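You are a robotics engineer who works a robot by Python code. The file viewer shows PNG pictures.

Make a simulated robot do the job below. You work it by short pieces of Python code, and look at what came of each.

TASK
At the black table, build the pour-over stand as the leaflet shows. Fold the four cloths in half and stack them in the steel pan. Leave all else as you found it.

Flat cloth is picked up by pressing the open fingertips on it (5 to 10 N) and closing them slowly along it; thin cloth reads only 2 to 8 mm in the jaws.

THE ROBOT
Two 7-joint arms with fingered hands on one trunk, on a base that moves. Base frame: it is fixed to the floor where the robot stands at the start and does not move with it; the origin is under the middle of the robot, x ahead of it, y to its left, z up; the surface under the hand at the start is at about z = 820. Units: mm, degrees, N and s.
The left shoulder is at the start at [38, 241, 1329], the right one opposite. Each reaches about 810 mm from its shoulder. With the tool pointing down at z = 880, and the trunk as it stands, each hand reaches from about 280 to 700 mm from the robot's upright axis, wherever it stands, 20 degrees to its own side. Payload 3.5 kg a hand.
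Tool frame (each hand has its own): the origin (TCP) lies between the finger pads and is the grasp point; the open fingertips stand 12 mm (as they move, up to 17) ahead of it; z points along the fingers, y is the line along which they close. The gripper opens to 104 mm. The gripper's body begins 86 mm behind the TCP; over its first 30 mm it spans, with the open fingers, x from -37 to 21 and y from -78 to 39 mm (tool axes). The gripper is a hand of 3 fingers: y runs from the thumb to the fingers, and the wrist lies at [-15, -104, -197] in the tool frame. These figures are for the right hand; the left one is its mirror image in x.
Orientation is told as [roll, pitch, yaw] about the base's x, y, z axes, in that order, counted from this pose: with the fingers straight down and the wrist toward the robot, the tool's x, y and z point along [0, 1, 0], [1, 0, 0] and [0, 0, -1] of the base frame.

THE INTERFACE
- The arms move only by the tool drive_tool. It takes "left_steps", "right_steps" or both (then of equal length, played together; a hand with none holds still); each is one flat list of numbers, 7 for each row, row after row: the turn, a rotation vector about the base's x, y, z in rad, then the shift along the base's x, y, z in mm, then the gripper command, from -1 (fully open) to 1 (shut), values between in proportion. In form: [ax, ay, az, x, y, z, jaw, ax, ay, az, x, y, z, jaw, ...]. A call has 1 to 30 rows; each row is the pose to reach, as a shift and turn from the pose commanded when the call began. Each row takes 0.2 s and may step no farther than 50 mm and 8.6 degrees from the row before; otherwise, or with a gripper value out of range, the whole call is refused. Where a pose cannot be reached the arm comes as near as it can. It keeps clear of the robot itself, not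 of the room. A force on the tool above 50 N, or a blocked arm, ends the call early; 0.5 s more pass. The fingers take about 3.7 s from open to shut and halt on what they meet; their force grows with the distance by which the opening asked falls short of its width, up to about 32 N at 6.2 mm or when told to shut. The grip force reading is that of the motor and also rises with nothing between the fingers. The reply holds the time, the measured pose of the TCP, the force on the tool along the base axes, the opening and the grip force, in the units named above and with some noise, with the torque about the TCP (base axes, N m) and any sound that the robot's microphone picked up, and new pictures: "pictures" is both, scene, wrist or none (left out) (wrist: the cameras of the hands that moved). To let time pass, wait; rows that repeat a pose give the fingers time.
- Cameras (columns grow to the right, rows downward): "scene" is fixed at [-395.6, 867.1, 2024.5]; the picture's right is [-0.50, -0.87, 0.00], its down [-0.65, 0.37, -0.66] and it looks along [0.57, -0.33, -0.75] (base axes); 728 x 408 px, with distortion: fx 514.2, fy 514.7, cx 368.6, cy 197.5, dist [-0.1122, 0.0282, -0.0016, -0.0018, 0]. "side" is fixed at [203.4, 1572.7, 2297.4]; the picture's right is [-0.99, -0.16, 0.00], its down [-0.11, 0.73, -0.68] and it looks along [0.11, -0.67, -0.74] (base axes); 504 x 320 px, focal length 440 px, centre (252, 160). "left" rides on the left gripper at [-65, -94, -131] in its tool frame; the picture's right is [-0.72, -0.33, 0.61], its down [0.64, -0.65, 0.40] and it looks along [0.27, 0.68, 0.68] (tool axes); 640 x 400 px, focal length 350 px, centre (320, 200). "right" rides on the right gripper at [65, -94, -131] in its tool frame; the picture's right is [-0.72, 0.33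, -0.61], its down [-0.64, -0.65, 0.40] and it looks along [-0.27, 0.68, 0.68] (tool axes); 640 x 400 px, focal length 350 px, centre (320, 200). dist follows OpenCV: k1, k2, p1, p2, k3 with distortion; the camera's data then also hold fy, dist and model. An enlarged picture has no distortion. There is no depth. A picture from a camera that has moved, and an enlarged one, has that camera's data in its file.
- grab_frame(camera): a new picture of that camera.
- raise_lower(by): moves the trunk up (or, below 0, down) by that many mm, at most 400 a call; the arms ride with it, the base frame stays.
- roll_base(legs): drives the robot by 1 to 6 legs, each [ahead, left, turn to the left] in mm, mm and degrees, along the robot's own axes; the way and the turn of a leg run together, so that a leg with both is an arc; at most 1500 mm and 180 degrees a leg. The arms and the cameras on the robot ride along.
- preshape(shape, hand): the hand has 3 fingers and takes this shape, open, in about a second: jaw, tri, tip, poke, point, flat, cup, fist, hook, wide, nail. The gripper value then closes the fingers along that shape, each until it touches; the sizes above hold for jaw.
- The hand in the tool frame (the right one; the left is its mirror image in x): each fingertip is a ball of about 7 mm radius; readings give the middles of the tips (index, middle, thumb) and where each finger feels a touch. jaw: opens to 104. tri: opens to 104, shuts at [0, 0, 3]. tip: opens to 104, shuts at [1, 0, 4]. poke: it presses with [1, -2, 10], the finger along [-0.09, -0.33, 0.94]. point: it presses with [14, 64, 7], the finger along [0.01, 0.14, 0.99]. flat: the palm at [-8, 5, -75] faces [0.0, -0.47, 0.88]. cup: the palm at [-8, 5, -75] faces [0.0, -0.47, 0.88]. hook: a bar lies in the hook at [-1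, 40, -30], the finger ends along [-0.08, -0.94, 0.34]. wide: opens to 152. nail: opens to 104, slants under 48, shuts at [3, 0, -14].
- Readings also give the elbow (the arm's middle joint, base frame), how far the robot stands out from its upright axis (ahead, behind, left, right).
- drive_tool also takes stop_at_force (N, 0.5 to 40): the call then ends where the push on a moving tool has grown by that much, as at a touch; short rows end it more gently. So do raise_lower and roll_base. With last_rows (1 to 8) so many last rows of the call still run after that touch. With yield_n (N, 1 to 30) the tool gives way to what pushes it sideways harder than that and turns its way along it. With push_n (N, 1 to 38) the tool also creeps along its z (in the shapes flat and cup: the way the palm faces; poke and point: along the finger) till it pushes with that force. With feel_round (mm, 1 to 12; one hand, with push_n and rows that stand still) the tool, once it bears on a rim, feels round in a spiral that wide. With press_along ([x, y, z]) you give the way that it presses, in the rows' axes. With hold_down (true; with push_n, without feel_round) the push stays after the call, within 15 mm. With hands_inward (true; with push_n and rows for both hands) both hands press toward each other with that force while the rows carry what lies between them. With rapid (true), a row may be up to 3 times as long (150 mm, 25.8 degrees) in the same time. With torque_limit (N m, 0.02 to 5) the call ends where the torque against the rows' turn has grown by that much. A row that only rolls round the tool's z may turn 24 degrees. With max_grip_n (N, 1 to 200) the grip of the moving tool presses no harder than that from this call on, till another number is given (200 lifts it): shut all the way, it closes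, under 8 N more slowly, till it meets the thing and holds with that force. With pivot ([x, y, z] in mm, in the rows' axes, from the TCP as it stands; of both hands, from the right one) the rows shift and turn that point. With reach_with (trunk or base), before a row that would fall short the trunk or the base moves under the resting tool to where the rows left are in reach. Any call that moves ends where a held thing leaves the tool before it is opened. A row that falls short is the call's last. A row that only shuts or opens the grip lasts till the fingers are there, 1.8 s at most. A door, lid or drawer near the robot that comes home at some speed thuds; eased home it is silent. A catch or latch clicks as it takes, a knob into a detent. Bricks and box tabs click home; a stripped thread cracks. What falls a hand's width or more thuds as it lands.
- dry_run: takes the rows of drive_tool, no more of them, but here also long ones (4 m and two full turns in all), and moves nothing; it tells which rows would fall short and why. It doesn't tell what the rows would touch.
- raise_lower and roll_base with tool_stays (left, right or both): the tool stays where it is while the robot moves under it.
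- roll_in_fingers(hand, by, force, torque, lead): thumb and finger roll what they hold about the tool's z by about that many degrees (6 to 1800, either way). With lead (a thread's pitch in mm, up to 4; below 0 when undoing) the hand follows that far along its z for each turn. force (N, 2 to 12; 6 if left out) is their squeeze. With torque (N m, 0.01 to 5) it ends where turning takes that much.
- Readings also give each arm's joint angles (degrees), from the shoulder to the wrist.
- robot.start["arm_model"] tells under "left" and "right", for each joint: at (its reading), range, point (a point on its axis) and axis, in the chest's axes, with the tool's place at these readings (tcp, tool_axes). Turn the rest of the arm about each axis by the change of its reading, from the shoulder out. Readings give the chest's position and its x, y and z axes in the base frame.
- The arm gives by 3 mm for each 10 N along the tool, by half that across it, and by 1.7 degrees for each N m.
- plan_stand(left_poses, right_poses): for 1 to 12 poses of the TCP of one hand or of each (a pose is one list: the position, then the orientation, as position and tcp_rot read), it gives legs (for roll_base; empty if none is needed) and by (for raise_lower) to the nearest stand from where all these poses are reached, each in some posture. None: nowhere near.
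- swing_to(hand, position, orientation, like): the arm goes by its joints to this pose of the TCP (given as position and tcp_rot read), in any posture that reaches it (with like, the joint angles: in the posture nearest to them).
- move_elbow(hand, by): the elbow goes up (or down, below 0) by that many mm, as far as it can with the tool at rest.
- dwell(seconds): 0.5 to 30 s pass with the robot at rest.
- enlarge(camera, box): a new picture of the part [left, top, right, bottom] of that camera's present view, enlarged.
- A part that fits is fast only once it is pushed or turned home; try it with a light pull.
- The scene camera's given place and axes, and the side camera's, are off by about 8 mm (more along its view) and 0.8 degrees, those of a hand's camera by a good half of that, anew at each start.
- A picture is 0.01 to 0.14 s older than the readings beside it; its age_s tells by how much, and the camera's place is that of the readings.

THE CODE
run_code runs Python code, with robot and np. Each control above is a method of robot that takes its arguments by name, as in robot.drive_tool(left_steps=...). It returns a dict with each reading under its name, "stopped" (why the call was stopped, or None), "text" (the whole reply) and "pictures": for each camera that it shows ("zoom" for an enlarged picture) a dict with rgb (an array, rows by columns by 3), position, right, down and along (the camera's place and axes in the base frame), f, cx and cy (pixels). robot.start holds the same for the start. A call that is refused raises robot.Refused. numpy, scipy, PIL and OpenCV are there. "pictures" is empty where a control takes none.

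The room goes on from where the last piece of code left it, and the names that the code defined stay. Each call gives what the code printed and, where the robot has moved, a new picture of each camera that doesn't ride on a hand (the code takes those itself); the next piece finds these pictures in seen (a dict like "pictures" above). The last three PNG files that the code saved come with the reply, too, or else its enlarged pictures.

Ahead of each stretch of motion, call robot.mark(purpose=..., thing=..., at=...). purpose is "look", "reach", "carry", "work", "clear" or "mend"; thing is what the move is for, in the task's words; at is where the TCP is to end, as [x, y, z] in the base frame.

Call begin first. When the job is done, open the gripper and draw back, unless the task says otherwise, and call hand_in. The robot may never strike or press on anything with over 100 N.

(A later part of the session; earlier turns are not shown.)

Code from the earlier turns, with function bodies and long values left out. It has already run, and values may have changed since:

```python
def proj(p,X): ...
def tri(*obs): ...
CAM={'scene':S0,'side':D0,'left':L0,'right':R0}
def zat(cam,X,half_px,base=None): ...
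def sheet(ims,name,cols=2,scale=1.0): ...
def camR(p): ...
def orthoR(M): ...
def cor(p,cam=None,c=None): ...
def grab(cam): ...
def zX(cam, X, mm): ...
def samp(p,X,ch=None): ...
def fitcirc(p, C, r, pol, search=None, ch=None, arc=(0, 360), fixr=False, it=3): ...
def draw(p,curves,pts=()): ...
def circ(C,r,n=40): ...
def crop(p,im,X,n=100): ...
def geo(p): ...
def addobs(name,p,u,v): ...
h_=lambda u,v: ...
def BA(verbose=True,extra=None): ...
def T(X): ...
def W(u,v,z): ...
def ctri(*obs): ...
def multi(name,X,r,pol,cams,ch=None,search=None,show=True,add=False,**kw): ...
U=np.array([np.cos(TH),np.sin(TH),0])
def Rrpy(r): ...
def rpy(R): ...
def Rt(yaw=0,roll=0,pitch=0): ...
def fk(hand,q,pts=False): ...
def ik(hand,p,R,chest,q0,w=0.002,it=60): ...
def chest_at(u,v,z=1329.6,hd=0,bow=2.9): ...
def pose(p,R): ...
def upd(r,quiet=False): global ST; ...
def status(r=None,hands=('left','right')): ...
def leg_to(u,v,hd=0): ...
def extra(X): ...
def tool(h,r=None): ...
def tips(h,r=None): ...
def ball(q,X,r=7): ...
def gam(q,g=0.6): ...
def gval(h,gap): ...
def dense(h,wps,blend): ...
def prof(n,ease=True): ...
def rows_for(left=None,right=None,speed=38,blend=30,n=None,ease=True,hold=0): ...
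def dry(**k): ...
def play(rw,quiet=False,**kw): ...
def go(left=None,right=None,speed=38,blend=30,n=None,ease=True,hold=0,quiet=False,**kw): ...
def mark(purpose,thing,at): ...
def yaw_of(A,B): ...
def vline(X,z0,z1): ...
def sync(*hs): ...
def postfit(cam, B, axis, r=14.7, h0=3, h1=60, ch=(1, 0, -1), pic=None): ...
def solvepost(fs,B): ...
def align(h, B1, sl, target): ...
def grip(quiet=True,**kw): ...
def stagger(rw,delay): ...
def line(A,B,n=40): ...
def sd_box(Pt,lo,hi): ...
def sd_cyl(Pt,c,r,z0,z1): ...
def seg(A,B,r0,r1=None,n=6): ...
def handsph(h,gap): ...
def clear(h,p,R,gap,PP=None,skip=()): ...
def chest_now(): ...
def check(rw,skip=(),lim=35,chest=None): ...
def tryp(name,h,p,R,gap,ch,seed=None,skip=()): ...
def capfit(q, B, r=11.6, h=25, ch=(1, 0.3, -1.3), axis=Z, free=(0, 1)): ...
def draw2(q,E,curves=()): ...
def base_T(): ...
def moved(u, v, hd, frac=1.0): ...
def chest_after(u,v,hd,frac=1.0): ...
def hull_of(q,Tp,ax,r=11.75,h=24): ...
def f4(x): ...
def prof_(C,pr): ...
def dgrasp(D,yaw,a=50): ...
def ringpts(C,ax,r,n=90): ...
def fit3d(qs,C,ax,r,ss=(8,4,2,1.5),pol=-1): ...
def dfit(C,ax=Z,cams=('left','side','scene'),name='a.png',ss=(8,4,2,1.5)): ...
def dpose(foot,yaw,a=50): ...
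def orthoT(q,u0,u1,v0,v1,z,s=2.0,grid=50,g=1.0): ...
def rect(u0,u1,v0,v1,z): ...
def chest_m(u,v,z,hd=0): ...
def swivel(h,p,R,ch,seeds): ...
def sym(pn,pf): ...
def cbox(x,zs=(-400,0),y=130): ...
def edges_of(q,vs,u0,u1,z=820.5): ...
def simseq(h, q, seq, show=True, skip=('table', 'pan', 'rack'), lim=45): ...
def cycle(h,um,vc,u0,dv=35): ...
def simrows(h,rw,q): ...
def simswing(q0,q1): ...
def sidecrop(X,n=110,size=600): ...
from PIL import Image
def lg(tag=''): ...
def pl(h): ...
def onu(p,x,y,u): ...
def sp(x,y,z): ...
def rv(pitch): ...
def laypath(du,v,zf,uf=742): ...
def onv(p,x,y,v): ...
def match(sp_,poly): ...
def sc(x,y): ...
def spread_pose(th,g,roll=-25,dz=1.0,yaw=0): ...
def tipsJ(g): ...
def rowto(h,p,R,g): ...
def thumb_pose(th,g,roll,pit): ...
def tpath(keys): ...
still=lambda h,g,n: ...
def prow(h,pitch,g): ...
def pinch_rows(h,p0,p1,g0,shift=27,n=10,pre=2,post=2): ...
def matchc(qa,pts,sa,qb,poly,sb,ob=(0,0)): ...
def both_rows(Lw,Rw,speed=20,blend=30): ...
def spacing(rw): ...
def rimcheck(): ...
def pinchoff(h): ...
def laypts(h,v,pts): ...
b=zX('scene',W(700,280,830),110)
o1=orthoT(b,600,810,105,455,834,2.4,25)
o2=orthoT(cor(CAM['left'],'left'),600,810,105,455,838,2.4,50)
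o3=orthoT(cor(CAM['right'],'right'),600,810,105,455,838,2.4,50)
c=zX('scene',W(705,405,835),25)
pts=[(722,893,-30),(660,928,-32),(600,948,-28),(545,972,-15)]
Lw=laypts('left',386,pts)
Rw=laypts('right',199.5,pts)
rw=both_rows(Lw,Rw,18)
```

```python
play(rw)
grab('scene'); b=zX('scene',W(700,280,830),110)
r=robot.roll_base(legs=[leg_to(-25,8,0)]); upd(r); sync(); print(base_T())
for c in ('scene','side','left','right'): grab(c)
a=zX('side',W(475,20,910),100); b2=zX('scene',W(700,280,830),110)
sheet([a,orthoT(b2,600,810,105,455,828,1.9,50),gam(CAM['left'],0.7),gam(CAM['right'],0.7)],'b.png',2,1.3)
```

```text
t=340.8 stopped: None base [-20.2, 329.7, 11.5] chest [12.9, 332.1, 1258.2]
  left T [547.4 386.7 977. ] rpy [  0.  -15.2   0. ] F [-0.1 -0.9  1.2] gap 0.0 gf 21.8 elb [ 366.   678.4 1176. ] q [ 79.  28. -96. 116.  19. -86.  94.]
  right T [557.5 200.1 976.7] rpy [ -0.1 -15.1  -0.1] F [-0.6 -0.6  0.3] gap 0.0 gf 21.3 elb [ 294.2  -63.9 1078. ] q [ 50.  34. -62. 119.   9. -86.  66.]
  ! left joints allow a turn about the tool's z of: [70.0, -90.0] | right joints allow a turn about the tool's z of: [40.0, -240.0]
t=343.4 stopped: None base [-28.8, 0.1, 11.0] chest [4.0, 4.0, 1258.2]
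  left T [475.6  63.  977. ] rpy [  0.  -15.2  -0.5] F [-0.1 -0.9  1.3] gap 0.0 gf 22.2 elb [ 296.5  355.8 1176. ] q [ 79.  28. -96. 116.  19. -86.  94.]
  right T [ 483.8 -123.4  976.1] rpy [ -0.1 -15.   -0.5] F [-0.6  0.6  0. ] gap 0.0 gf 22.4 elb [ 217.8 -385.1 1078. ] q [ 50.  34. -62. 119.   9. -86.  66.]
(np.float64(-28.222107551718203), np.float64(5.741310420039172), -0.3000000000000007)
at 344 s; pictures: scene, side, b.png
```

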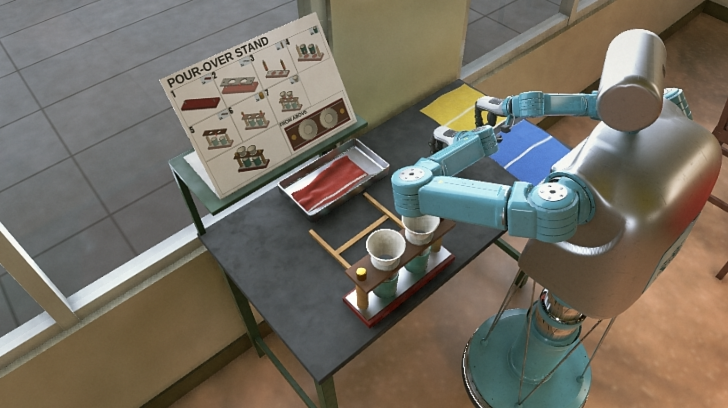

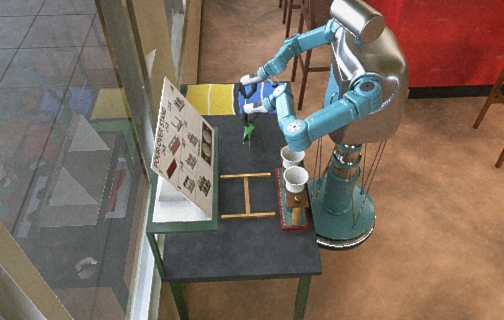

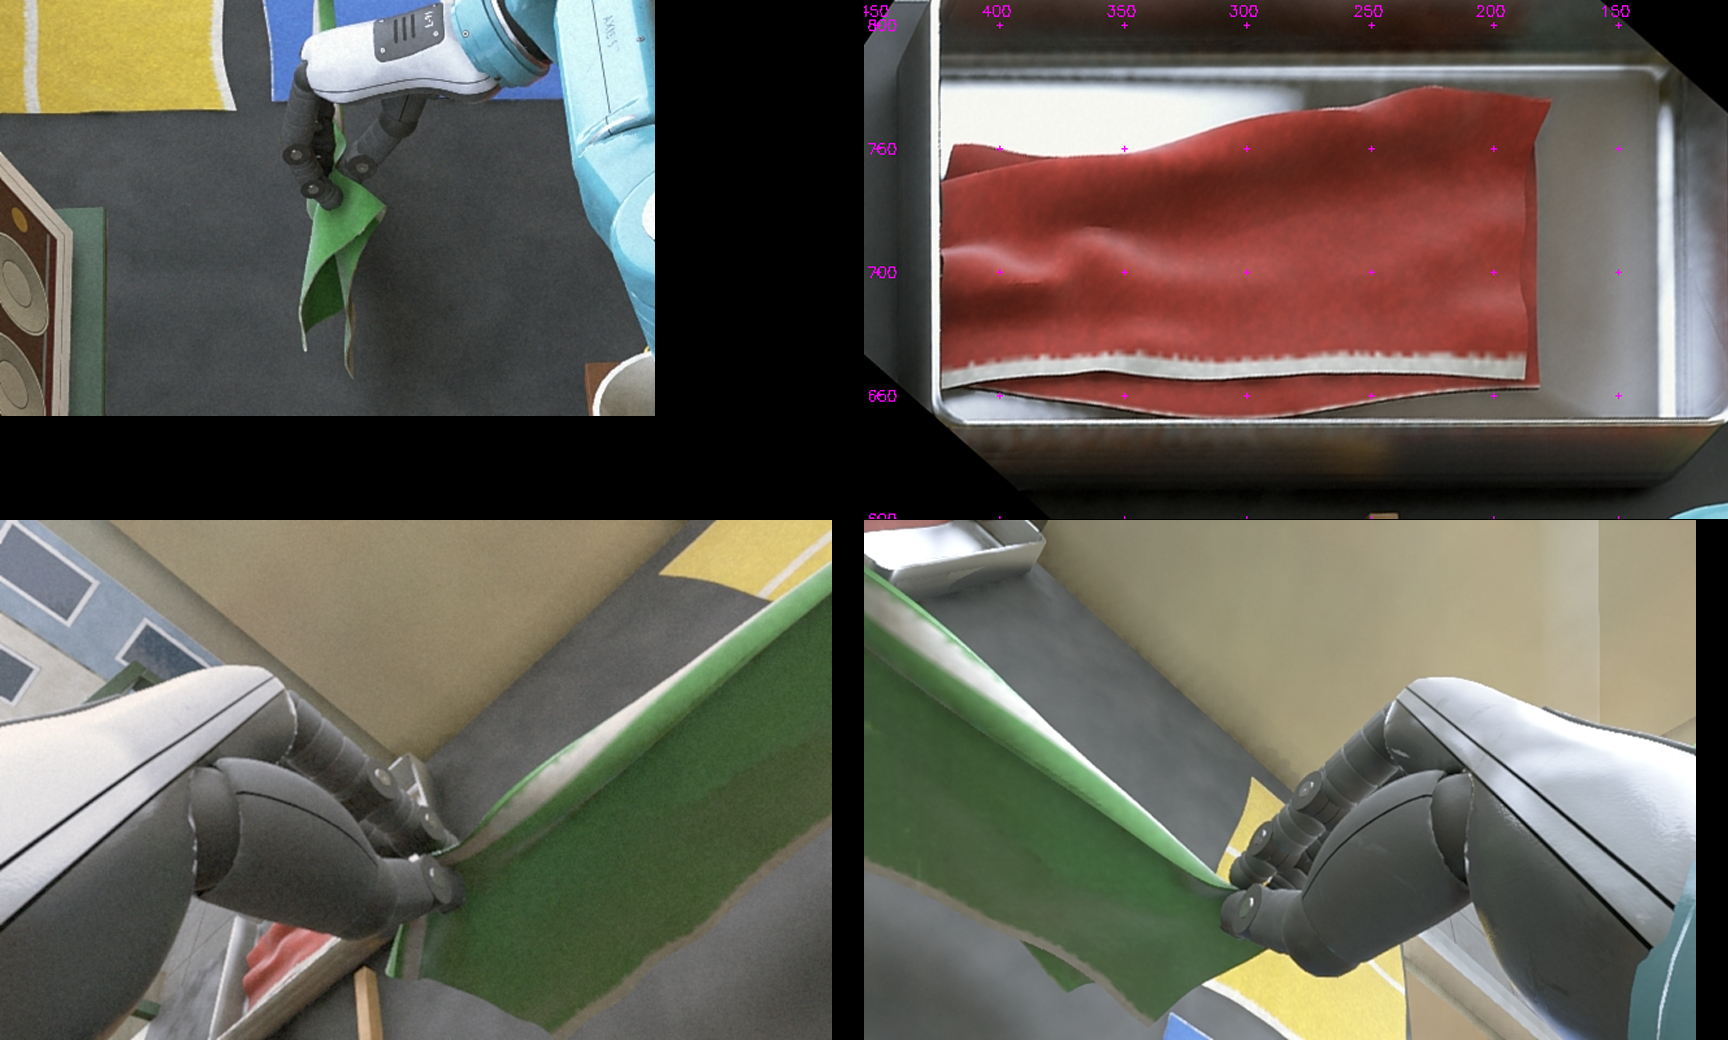

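```python
L=cor(CAM['left'],'left')
X,e=tri((a,352/1.3,378/1.3),(L,555/1.3,515/1.3)); print('near',T(X),e)
for v in (100,115,130): print('far',T(onv(a,305/1.3,351/1.3,v)))
c=zX('scene',W(480,90,890),60)
sheet([c],'a.png',1,1.8)
```

```text
near [465.1  96.2 844.5] [1.4, 1.4]
far [491.2 100.  871.4]
far [491.4 115.  886.6]
far [491.6 130.  901.8]
at 344 s; pictures: a.png
```

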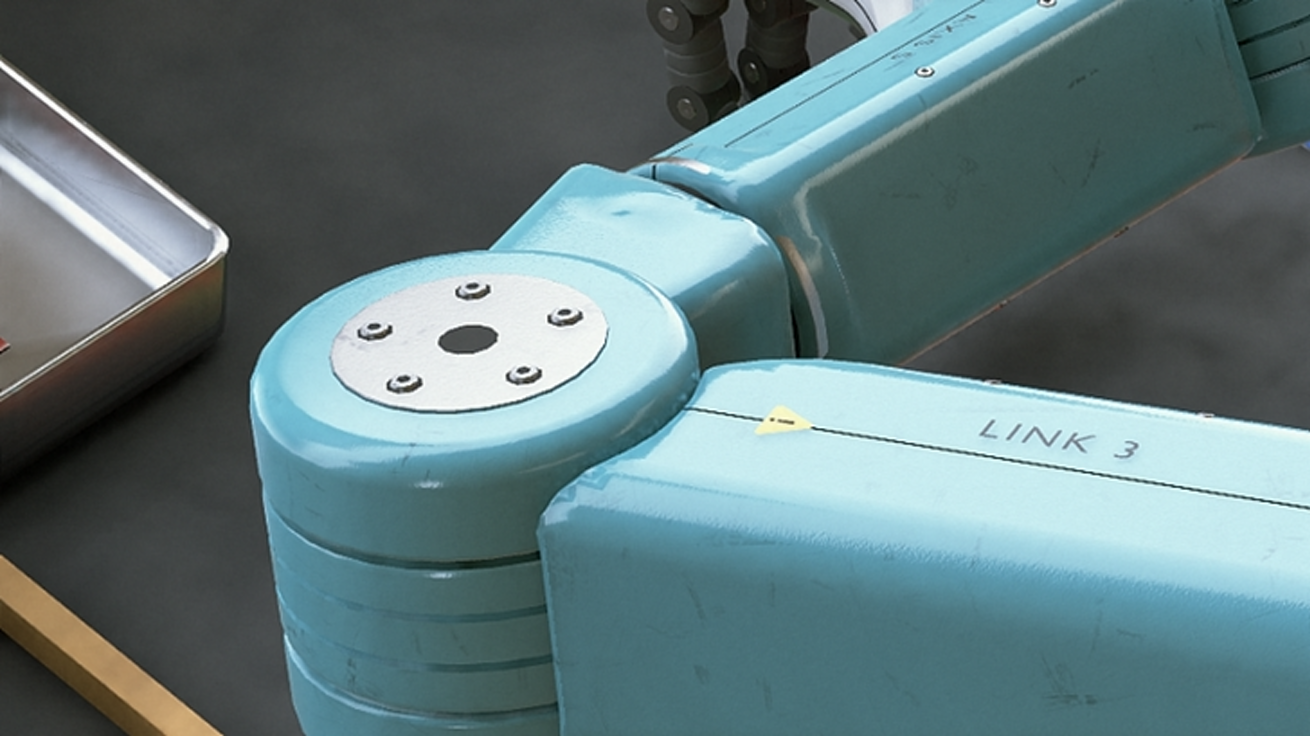

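```python
def pp(h,u,v,z,p=0,roll=0):
    o=pinchoff(h); R=Rt(0,roll,p); return (W(u,v,z)-R@np.array([0,o[1],o[2]]),R,0)
Lw=[pp('left',474,63,950,-8),pp('left',505,62,932,0),pp('left',535,62,922,0)]
Rw=[pp('right',474,-121,968,-8),pp('right',503,-120,965,0),pp('right',530,-118,963,0)]
mark('mend','green cloth',Lw[-1][0])
rw=both_rows(Lw,Rw,12,12); print(spacing(rw)); check(rw,lim=45); play(rw)
for c in ('side','left','right'): grab(c)
a=zX('side',W(510,50,870),80)
sheet([a,gam(CAM['left'],0.7),gam(CAM['right'],0.7)],'b.png',2,1.3)
```

```text
[186, 185, 185, 185, 185, 185, 184, 184, 184, 184]
check left 10 rows, ik err 0 {} elbow [ 307.1  321.4 1172.9] q [ 79.  21. -92.  87.  38. -70.  78.]
check right 10 rows, ik err 0 {} elbow [ 262.2 -342.7 1103.3] q [ 60.  25. -58.  94.  28. -83.  53.]
t=346.6 stopped: None base [-28.8, -0.3, 11.0] chest [4.0, 4.1, 1259.0]
  left T [539.4  61.4 925.5] rpy [-0.1 -0.2  0. ] F [-0.3  0.3  0.4] gap 0.0 gf 22.2 elb [ 306.9  321.1 1172. ] q [ 78.  21. -92.  87.  38. -70.  78.]
  right T [ 543.2 -118.4  964.1] rpy [ 0.  -0.2 -0.1] F [-1.  -0.5 -0.5] gap 0.0 gf 21.6 elb [ 261.1 -341.8 1102. ] q [ 59.  24. -57.  94.  27. -83.  52.]
  ! left joints allow a turn about the tool's z of: [100.0, -40.0] | right joints allow a turn about the tool's z of: [100.0, -110.0]
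at 347 s; pictures: scene, side, b.png
```

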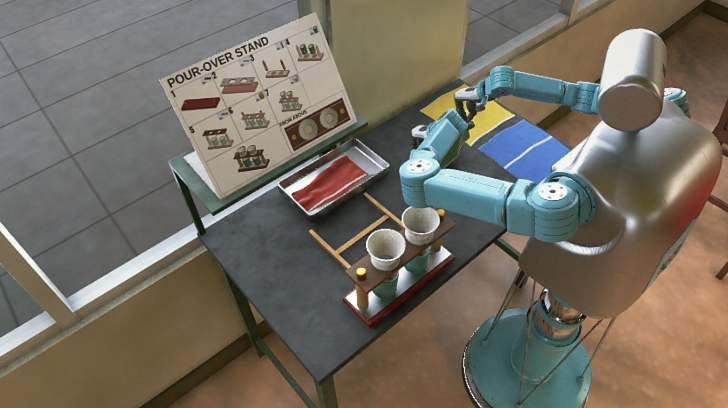

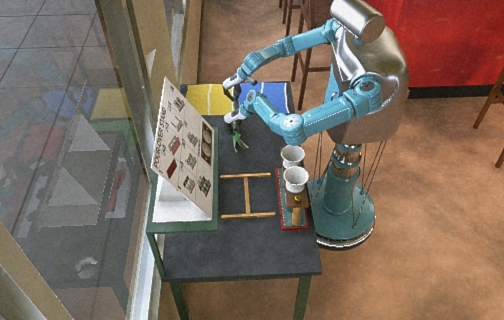

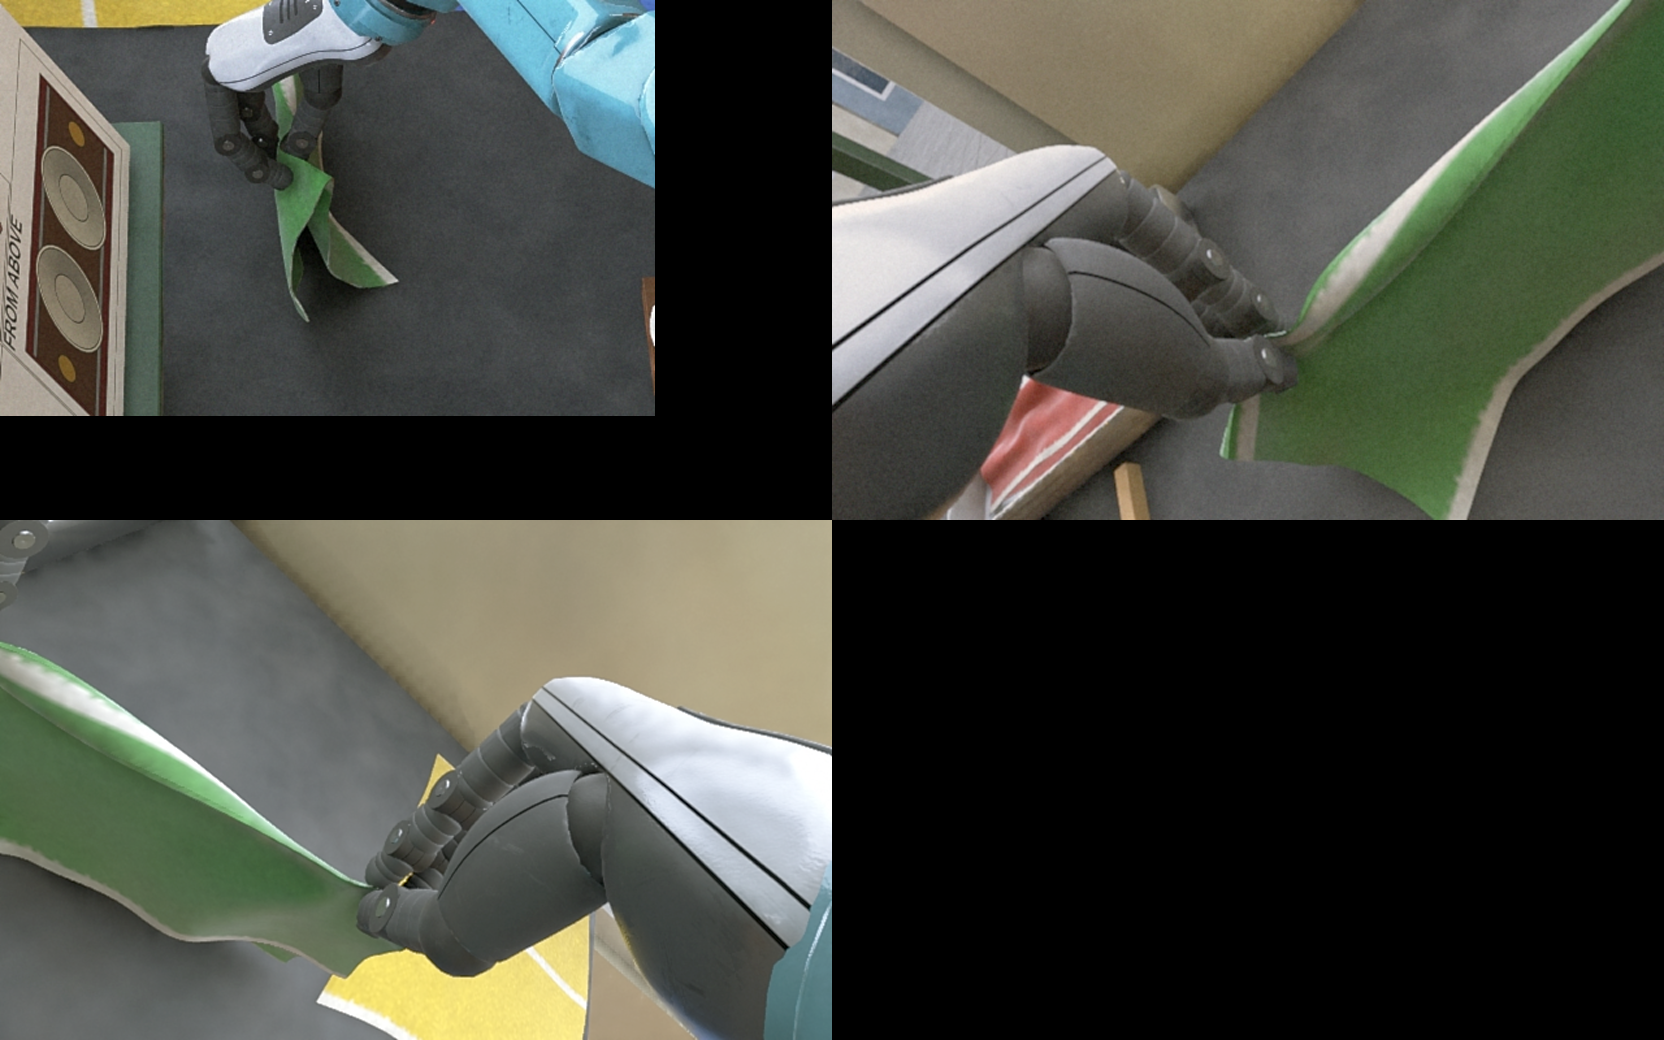

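```python
Lw=[pp('left',512,62,917),pp('left',495,61,901),pp('left',492,58,868)]
Rw=[pp('right',510,-118,958),pp('right',495,-118,945),pp('right',492,-118,922)]
mark('mend','green cloth',Lw[-1][0])
rw=both_rows(Lw,Rw,11,12); print(spacing(rw)); check(rw,lim=45); play(rw)
for c in ('side','left','right'): grab(c)
a=zX('side',W(495,40,850),80)
sheet([a,gam(CAM['left'],0.7),gam(CAM['right'],0.7)],'b.png',2,1.3)
```

```text
[184, 184, 184, 184, 184, 184, 184, 183, 183]
check left 9 rows, ik err 0 {'table': (40, 8), 'dripR': (37, 8)} elbow [ 294.2  325.5 1141.3] q [ 72.  21. -96.  92.  30. -71.  85.]
check right 9 rows, ik err 0 {} elbow [ 236.2 -356.  1077.7] q [ 52.  27. -59. 101.  23. -82.  57.]
t=349.1 stopped: None base [-28.8, -0.3, 11.0] chest [4.0, 4.1, 1258.1]
  left T [496.4  58.  871.5] rpy [-0.1 -0.2  0. ] F [-0.2 -0.1  0.7] gap 0.0 gf 22.1 elb [ 294.5  325.6 1141. ] q [ 72.  22. -96.  92.  30. -70.  86.]
  right T [ 504.6 -118.4  923.9] rpy [ 0.  -0.2 -0.1] F [ 0.2  0.1 -0.6] gap 0.0 gf 22.1 elb [ 237.6 -357.5 1079. ] q [ 53.  28. -60. 101.  23. -82.  58.]
  ! left joints allow a turn about the tool's z of: [50.0, -40.0] | right joints allow a turn about the tool's z of: [120.0, -130.0]
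at 349 s; pictures: scene, side, b.png
```

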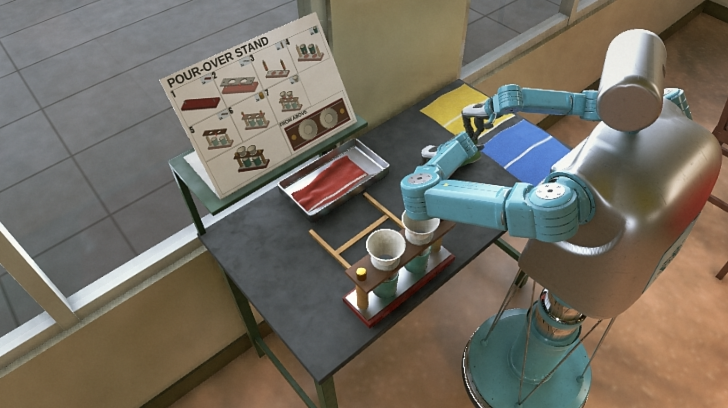

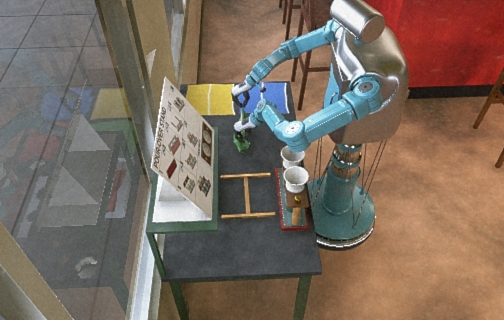

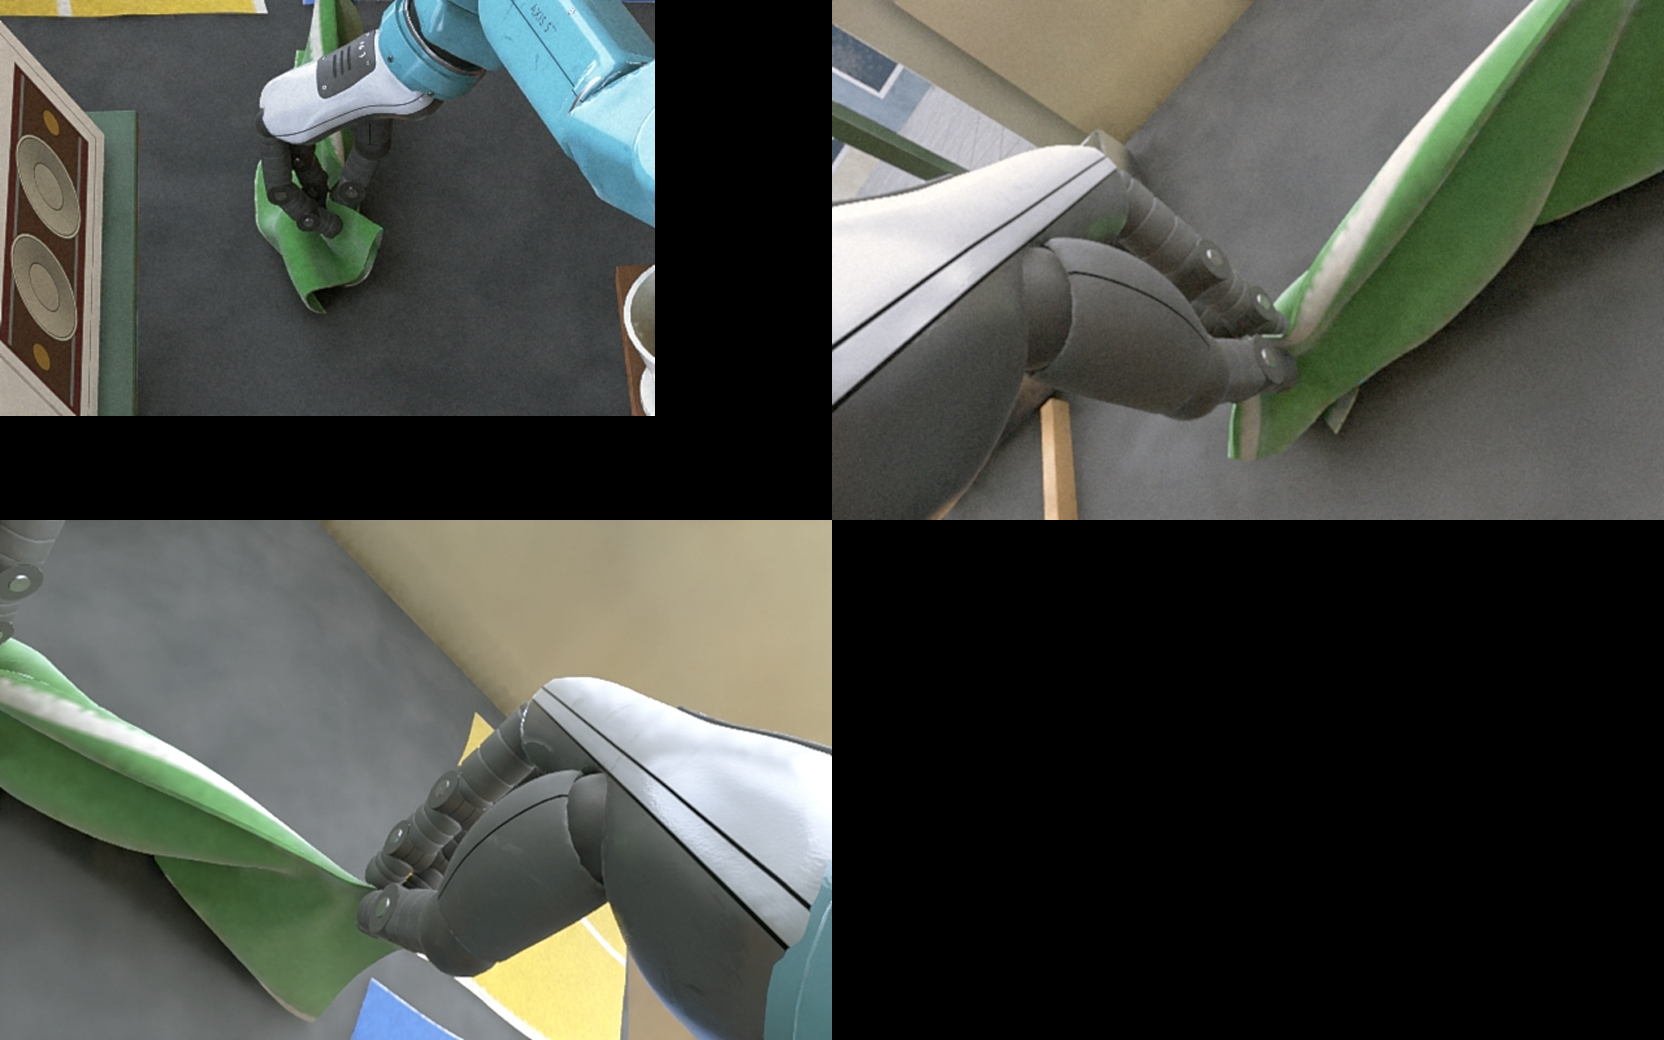

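```python
Lw=[pp('left',465,61,915,-3),pp('left',425,62,962,-5)]
Rw=[pp('right',465,-121,942,-3),pp('right',425,-123,962,-5)]
mark('mend','green cloth',W(560,62,838))
rw=both_rows(Lw,Rw,18,20); print(spacing(rw)); check(rw,lim=45); play(rw,quiet=True)
Lw=[pp('left',440,62,938,-3),pp('left',520,62,868,3),pp('left',560,62,838,6)]
Rw=[pp('right',440,-124,938,-3),pp('right',520,-124,868,3),pp('right',560,-124,840,6)]
rw=both_rows(Lw,Rw,16,20); print(spacing(rw)); check(rw,lim=45); play(rw)
for c in ('side','left','right','scene'): grab(c)
a=zX('side',W(500,-20,830),100)
sheet([a,orthoT(a,400,620,-190,130,823,2,25),gam(CAM['left'],0.7),gam(CAM['right'],0.7)],'b.png',2,1.3)
```

```text
[183, 183, 183, 184, 184, 184, 184, 185, 185]
check left 9 rows, ik err 0 {'dripR': (39, 0)} elbow [ 295.2  356.1 1173.2] q [ 78.  28. -93. 120.  30. -90.  94.]
check right 9 rows, ik err 0 {} elbow [ 214.9 -388.2 1076.9] q [ 49.  34. -60. 123.  18. -93.  65.]
[185, 186, 186, 186, 186, 186, 186, 186, 186, 186, 186, 186, 186, 186]
check left 14 rows, ik err 0 {'table': (9, 13), 'dripR': (42, 12)} elbow [ 303.6  274.7 1137.6] q [ 72.  12. -93.  62.  43. -57.  67.]
check right 14 rows, ik err 0 {'table': (7, 13)} elbow [ 262.  -299.  1080.6] q [ 56.  16. -61.  65.  29. -64.  45.]
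t=355.5 stopped: None base [-28.8, -0.3, 11.0] chest [4.2, 4.1, 1257.5]
  left T [564.7  62.  841.2] rpy [0.  5.6 0.1] F [-0.5 -0.2  0.4] gap 0.0 gf 21.6 elb [ 303.7  274.8 1137. ] q [ 72.  12. -93.  62.  43. -57.  68.]
  right T [ 572.7 -124.4  840. ] rpy [ 0.   5.8 -0.2] F [-0.1  0.5 -0.2] gap 0.0 gf 21.9 elb [ 261.5 -299.  1079. ] q [ 56.  16. -61.  65.  28. -64.  46.]
  ! left joints allow a turn about the tool's z of: [40.0, -50.0] | right joints allow a turn about the tool's z of: [60.0, -60.0]
at 356 s; pictures: scene, side, b.png
```

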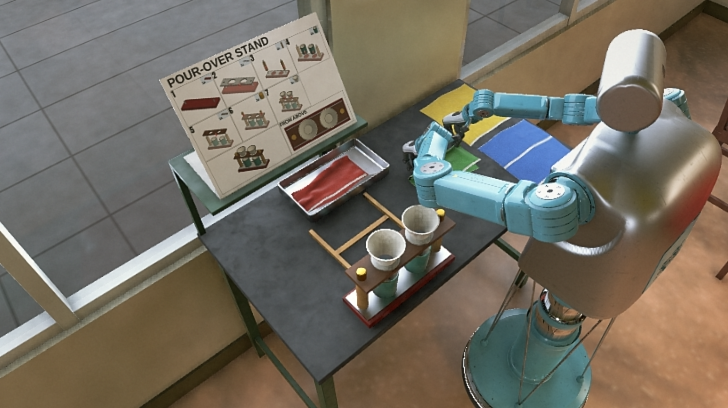

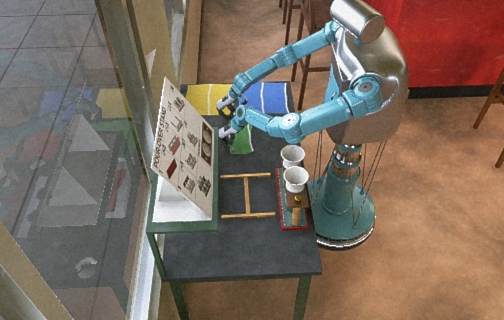

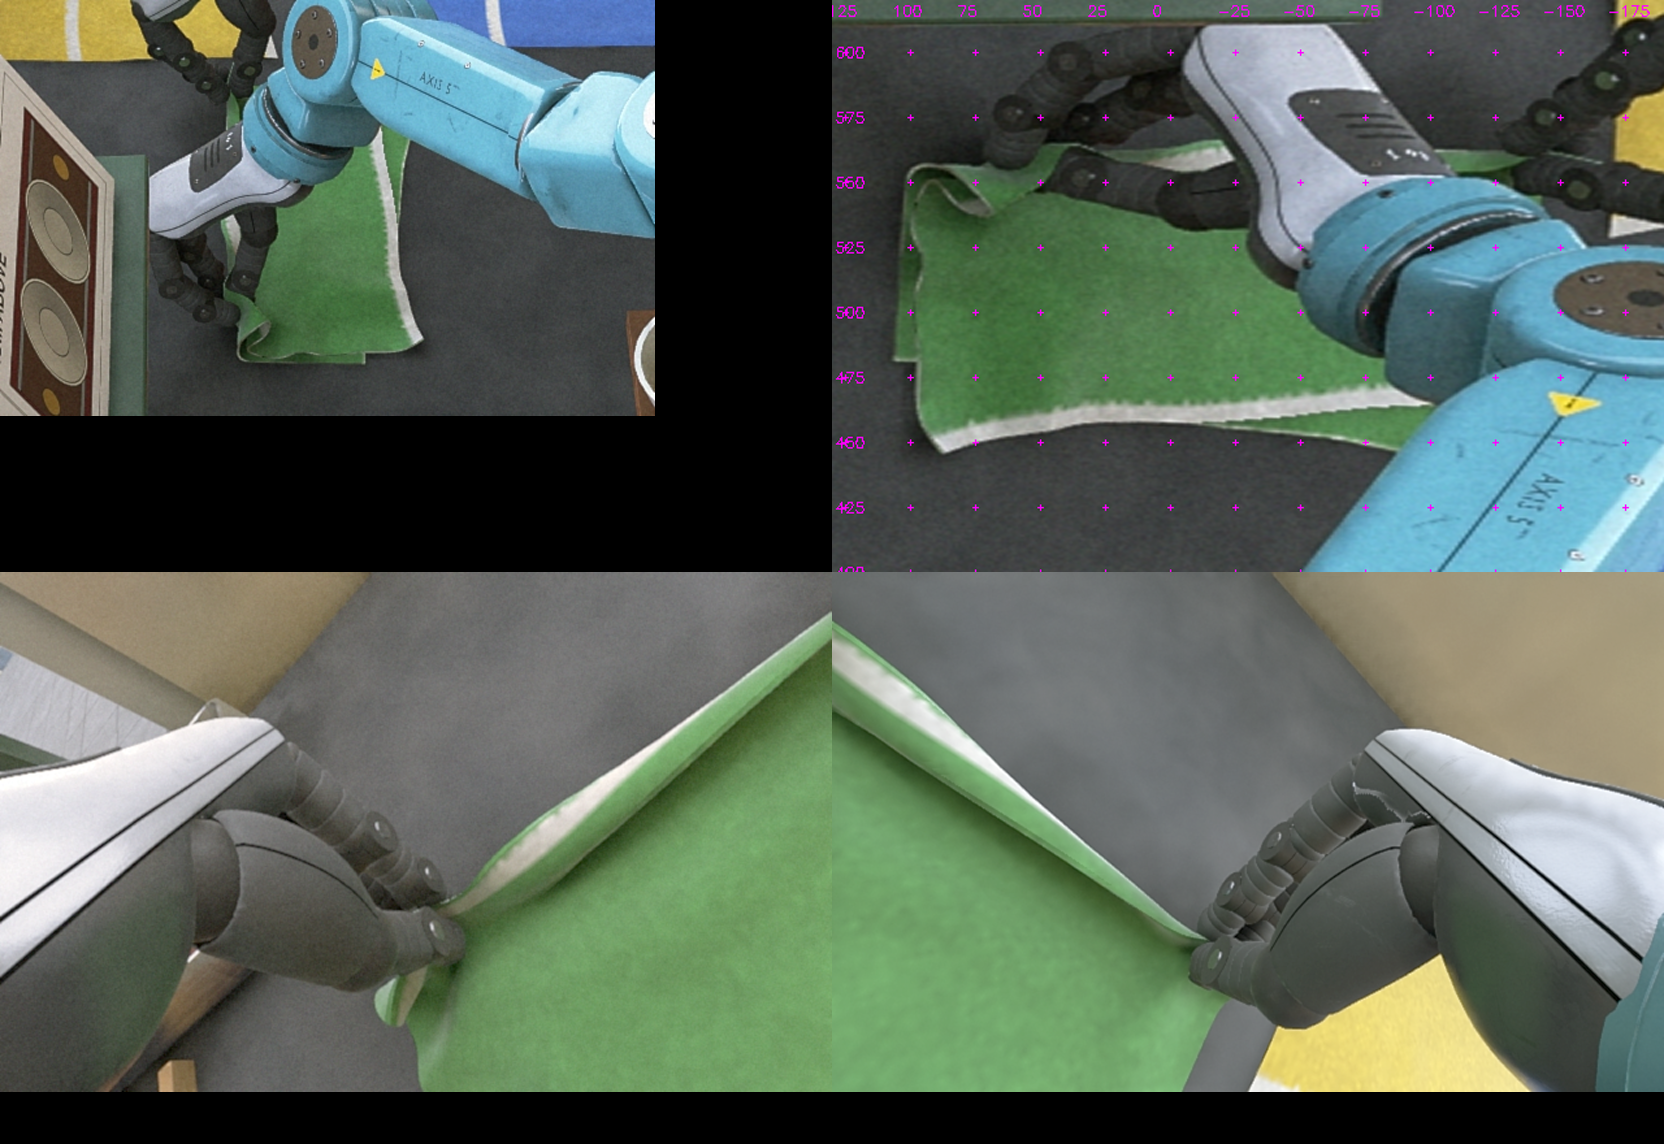

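```python
mark('clear','green cloth',W(520,66,875))
rows=[[0,0,0,*(U*3*i),gval('left',g)] for i,g in ((1,12),(2,20),(3,26),(3,26))]
play({'left':np.array(rows)},quiet=True)
go(left=[(W(575,62,872),Rt(0,0,0),26),(W(520,66,880),Rt(0,0,-6),34)],speed=20,blend=15)
for c in ('side','left','right','scene'): grab(c)
a=zX('side',W(510,60,830),40)
sheet([a,orthoT(cor(CAM['left'],'left'),400,620,-100,130,823,2,25),gam(CAM['left'],0.7),gam(CAM['right'],0.7)],'b.png',2,1.3)
```

```text
t=358.4 stopped: None base [-28.8, -0.3, 11.0] chest [4.1, 4.2, 1258.0]
  left T [519.7  66.4 879.6] rpy [-0.2 -5.9  0.2] F [ 0.3 -0.7  1.1] gap 34.9 gf 0.1 elb [ 292.5  331.1 1140. ] q [ 72.  23. -96.  92.  23. -69.  87.]
  ! left joints allow a turn about the tool's z of: [50.0, -100.0]
at 358 s; pictures: scene, side, b.png
```

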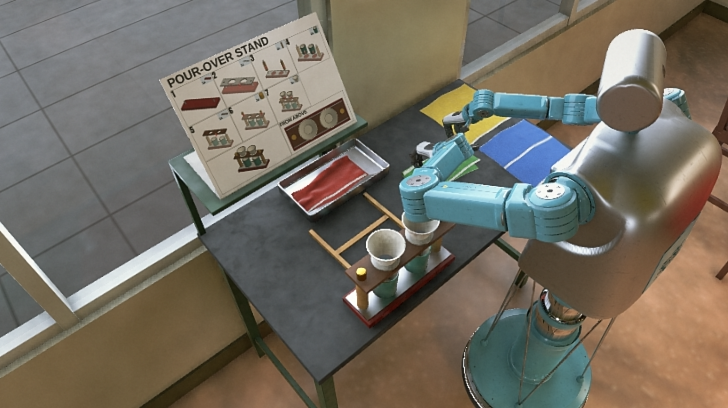

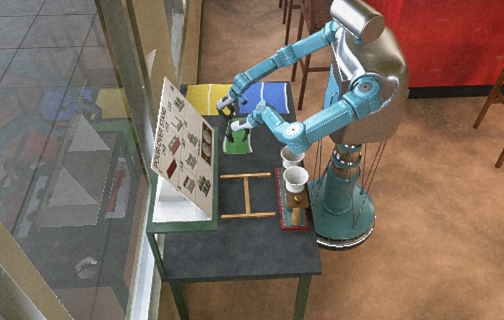

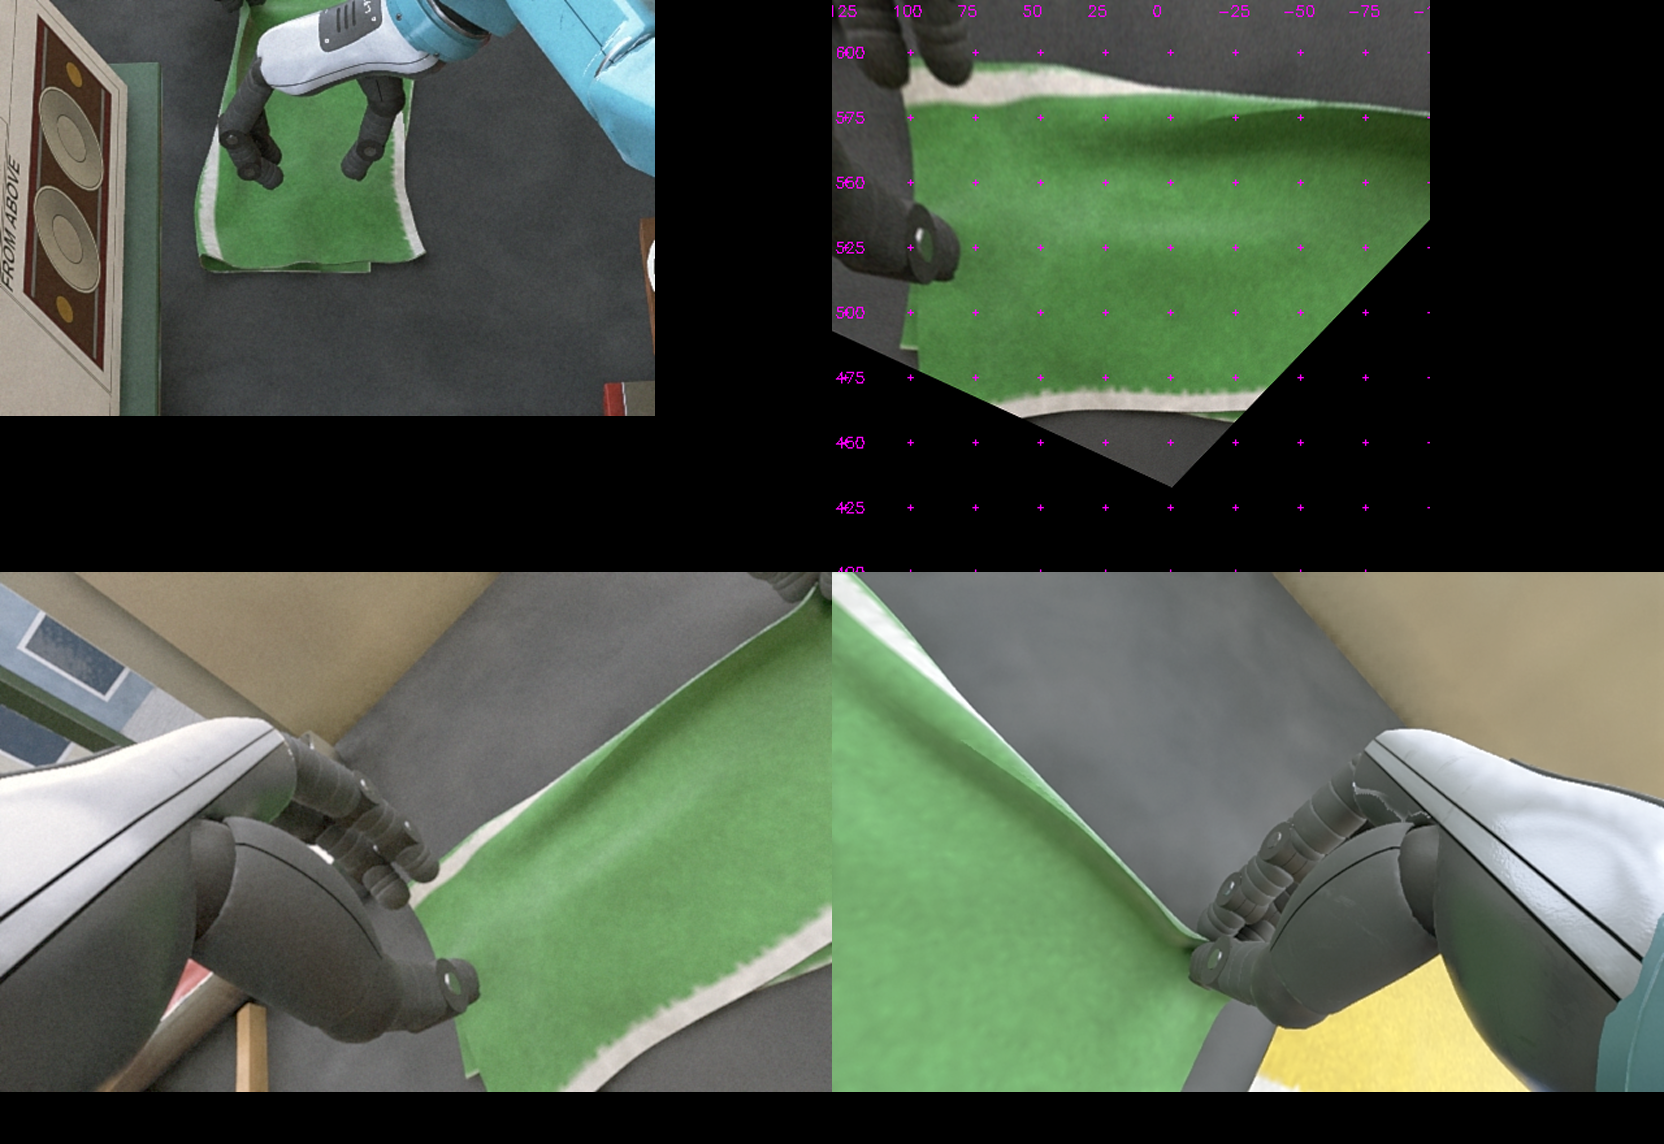

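```python
Image.fromarray(orthoT(a,430,610,20,125,821.5,6,10)).save('a.png')
```

```text
at 358 s; pictures: a.png
```

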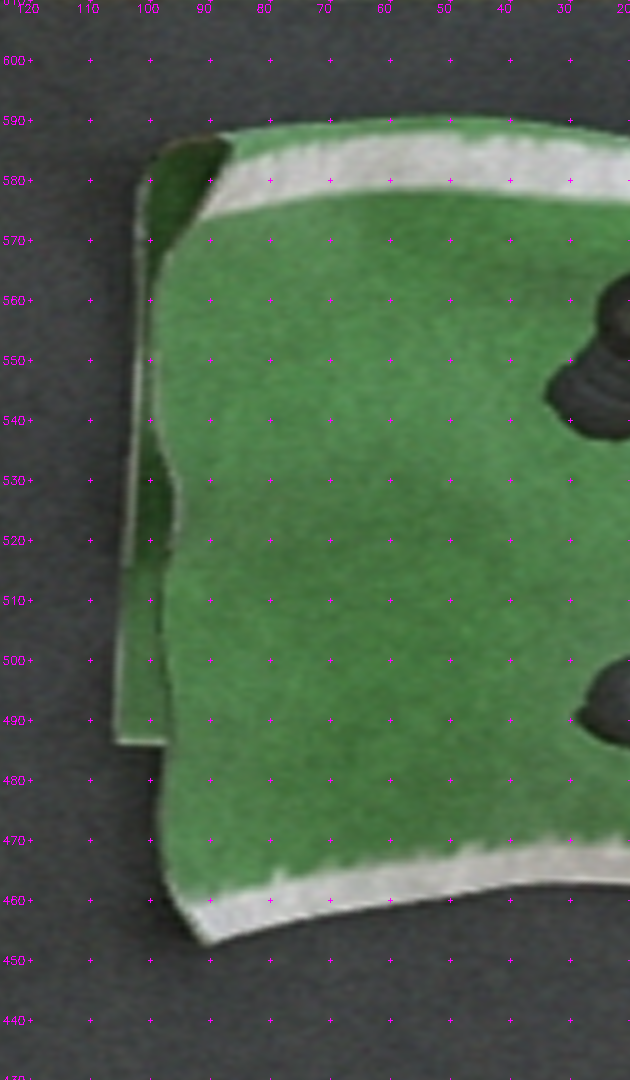

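```python
mark('work','green cloth',W(511,92,838))
pa,Ra=thumb_pose((462,83,848),35,0,-14); pb,Rb=thumb_pose((462,83,828.3),35,0,-14); pc,Rc=thumb_pose((489,92,828.3),35,0,-14)
rw=rows_for(left=[(pa,Ra,34),(pb,Rb,34)],speed=14,blend=12); check(rw,lim=40); play(rw); pl('left')
rw=rows_for(left=[(pc,Rc,34)],speed=4.5); play(rw); pl('left')
for c in ('side','left'): grab(c)
a=zX('side',W(520,70,830),40)
sheet([a,gam(CAM['left'],0.7)],'b.png',2,1.5)
```

```text
check left 7 rows, ik err 0 {'table': (1, 6), 'stand': (26, 6), 'pins': (3, 6), 'dripR': (-11, 6), 'dripL': (27, 6)} elbow [ 268.3  348.7 1106.8] q [  64.   26. -101.   98.    4.  -71.   99.]
t=361.1 stopped: stopped in row 7 (left hand): the arm was blocked (forearm on something outside); the commanded pose is now the measured one base [-28.9, -0.3, 11.0] chest [4.3, 4.1, 1257.3]
  left T [492.5  76.9 854.2] rpy [ -0.8 -15.1   0.1] F [-0.1 -0.2  1.2] gap 34.9 gf 0.1 elb [ 282.9  344.2 1129. ] q [  70.   25. -106.   99.    6.  -71.  103.]
  ! left joints allow a turn about the tool's z of: [360.0, -140.0] | the left forearm leant on something, up to 35 N | hardest press of base, trunk or arm so far: 56 N | stops so far: 1 | stopped in row 7 (left hand): the arm was blocked (forearm on something outside); the commanded pose is now the measured one
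left gap 34.9 gf 0.1 tips [[-6.5, 24.5, 3.1], [11.1, 23.7, 3.0], [1.2, -25.2, 3.0]] world [[516.9620456235466, 70.38447191294253, 857.6773077176645], [516.1969184163389, 87.98284395916856, 857.328192150265], [468.9666474069306, 78.00136143709126, 844.7229746971893]] F [-0.1 -0.2  1.2] tq [ 56.9 131.4   0. ]
t=363.2 stopped: None base [-28.9, -0.3, 11.0] chest [3.8, 4.0, 1257.6]
  left T [511.2  90.3 839.8] rpy [  0.  -14.2  -0.1] F [-2.5 -0.3  5. ] gap 35.3 gf 0.0 elb [ 282.   344.4 1127. ] q [  70.   25. -106.   93.    7.  -66.  101.]
  ! left joints allow a turn about the tool's z of: [150.0, -120.0] | hardest press of base, trunk or arm so far: 56 N | stops so far: 1
left gap 35.3 gf 0.0 tips [[-6.5, 24.5, 3.1], [11.1, 23.7, 3.0], [1.3, -25.9, 3.3]] world [[535.7007682922876, 83.73965936064238, 842.8047503693557], [534.9314002716254, 101.34102896888484, 842.7054489956422], [486.9034720393639, 91.62483867578361, 830.247369051085]] F [-2.5 -0.3  5. ] tq [ 74.5 219.7  70. ]
at 363 s; hardest press of base, trunk or arm so far: 56 N; pictures: scene, side, b.png
```

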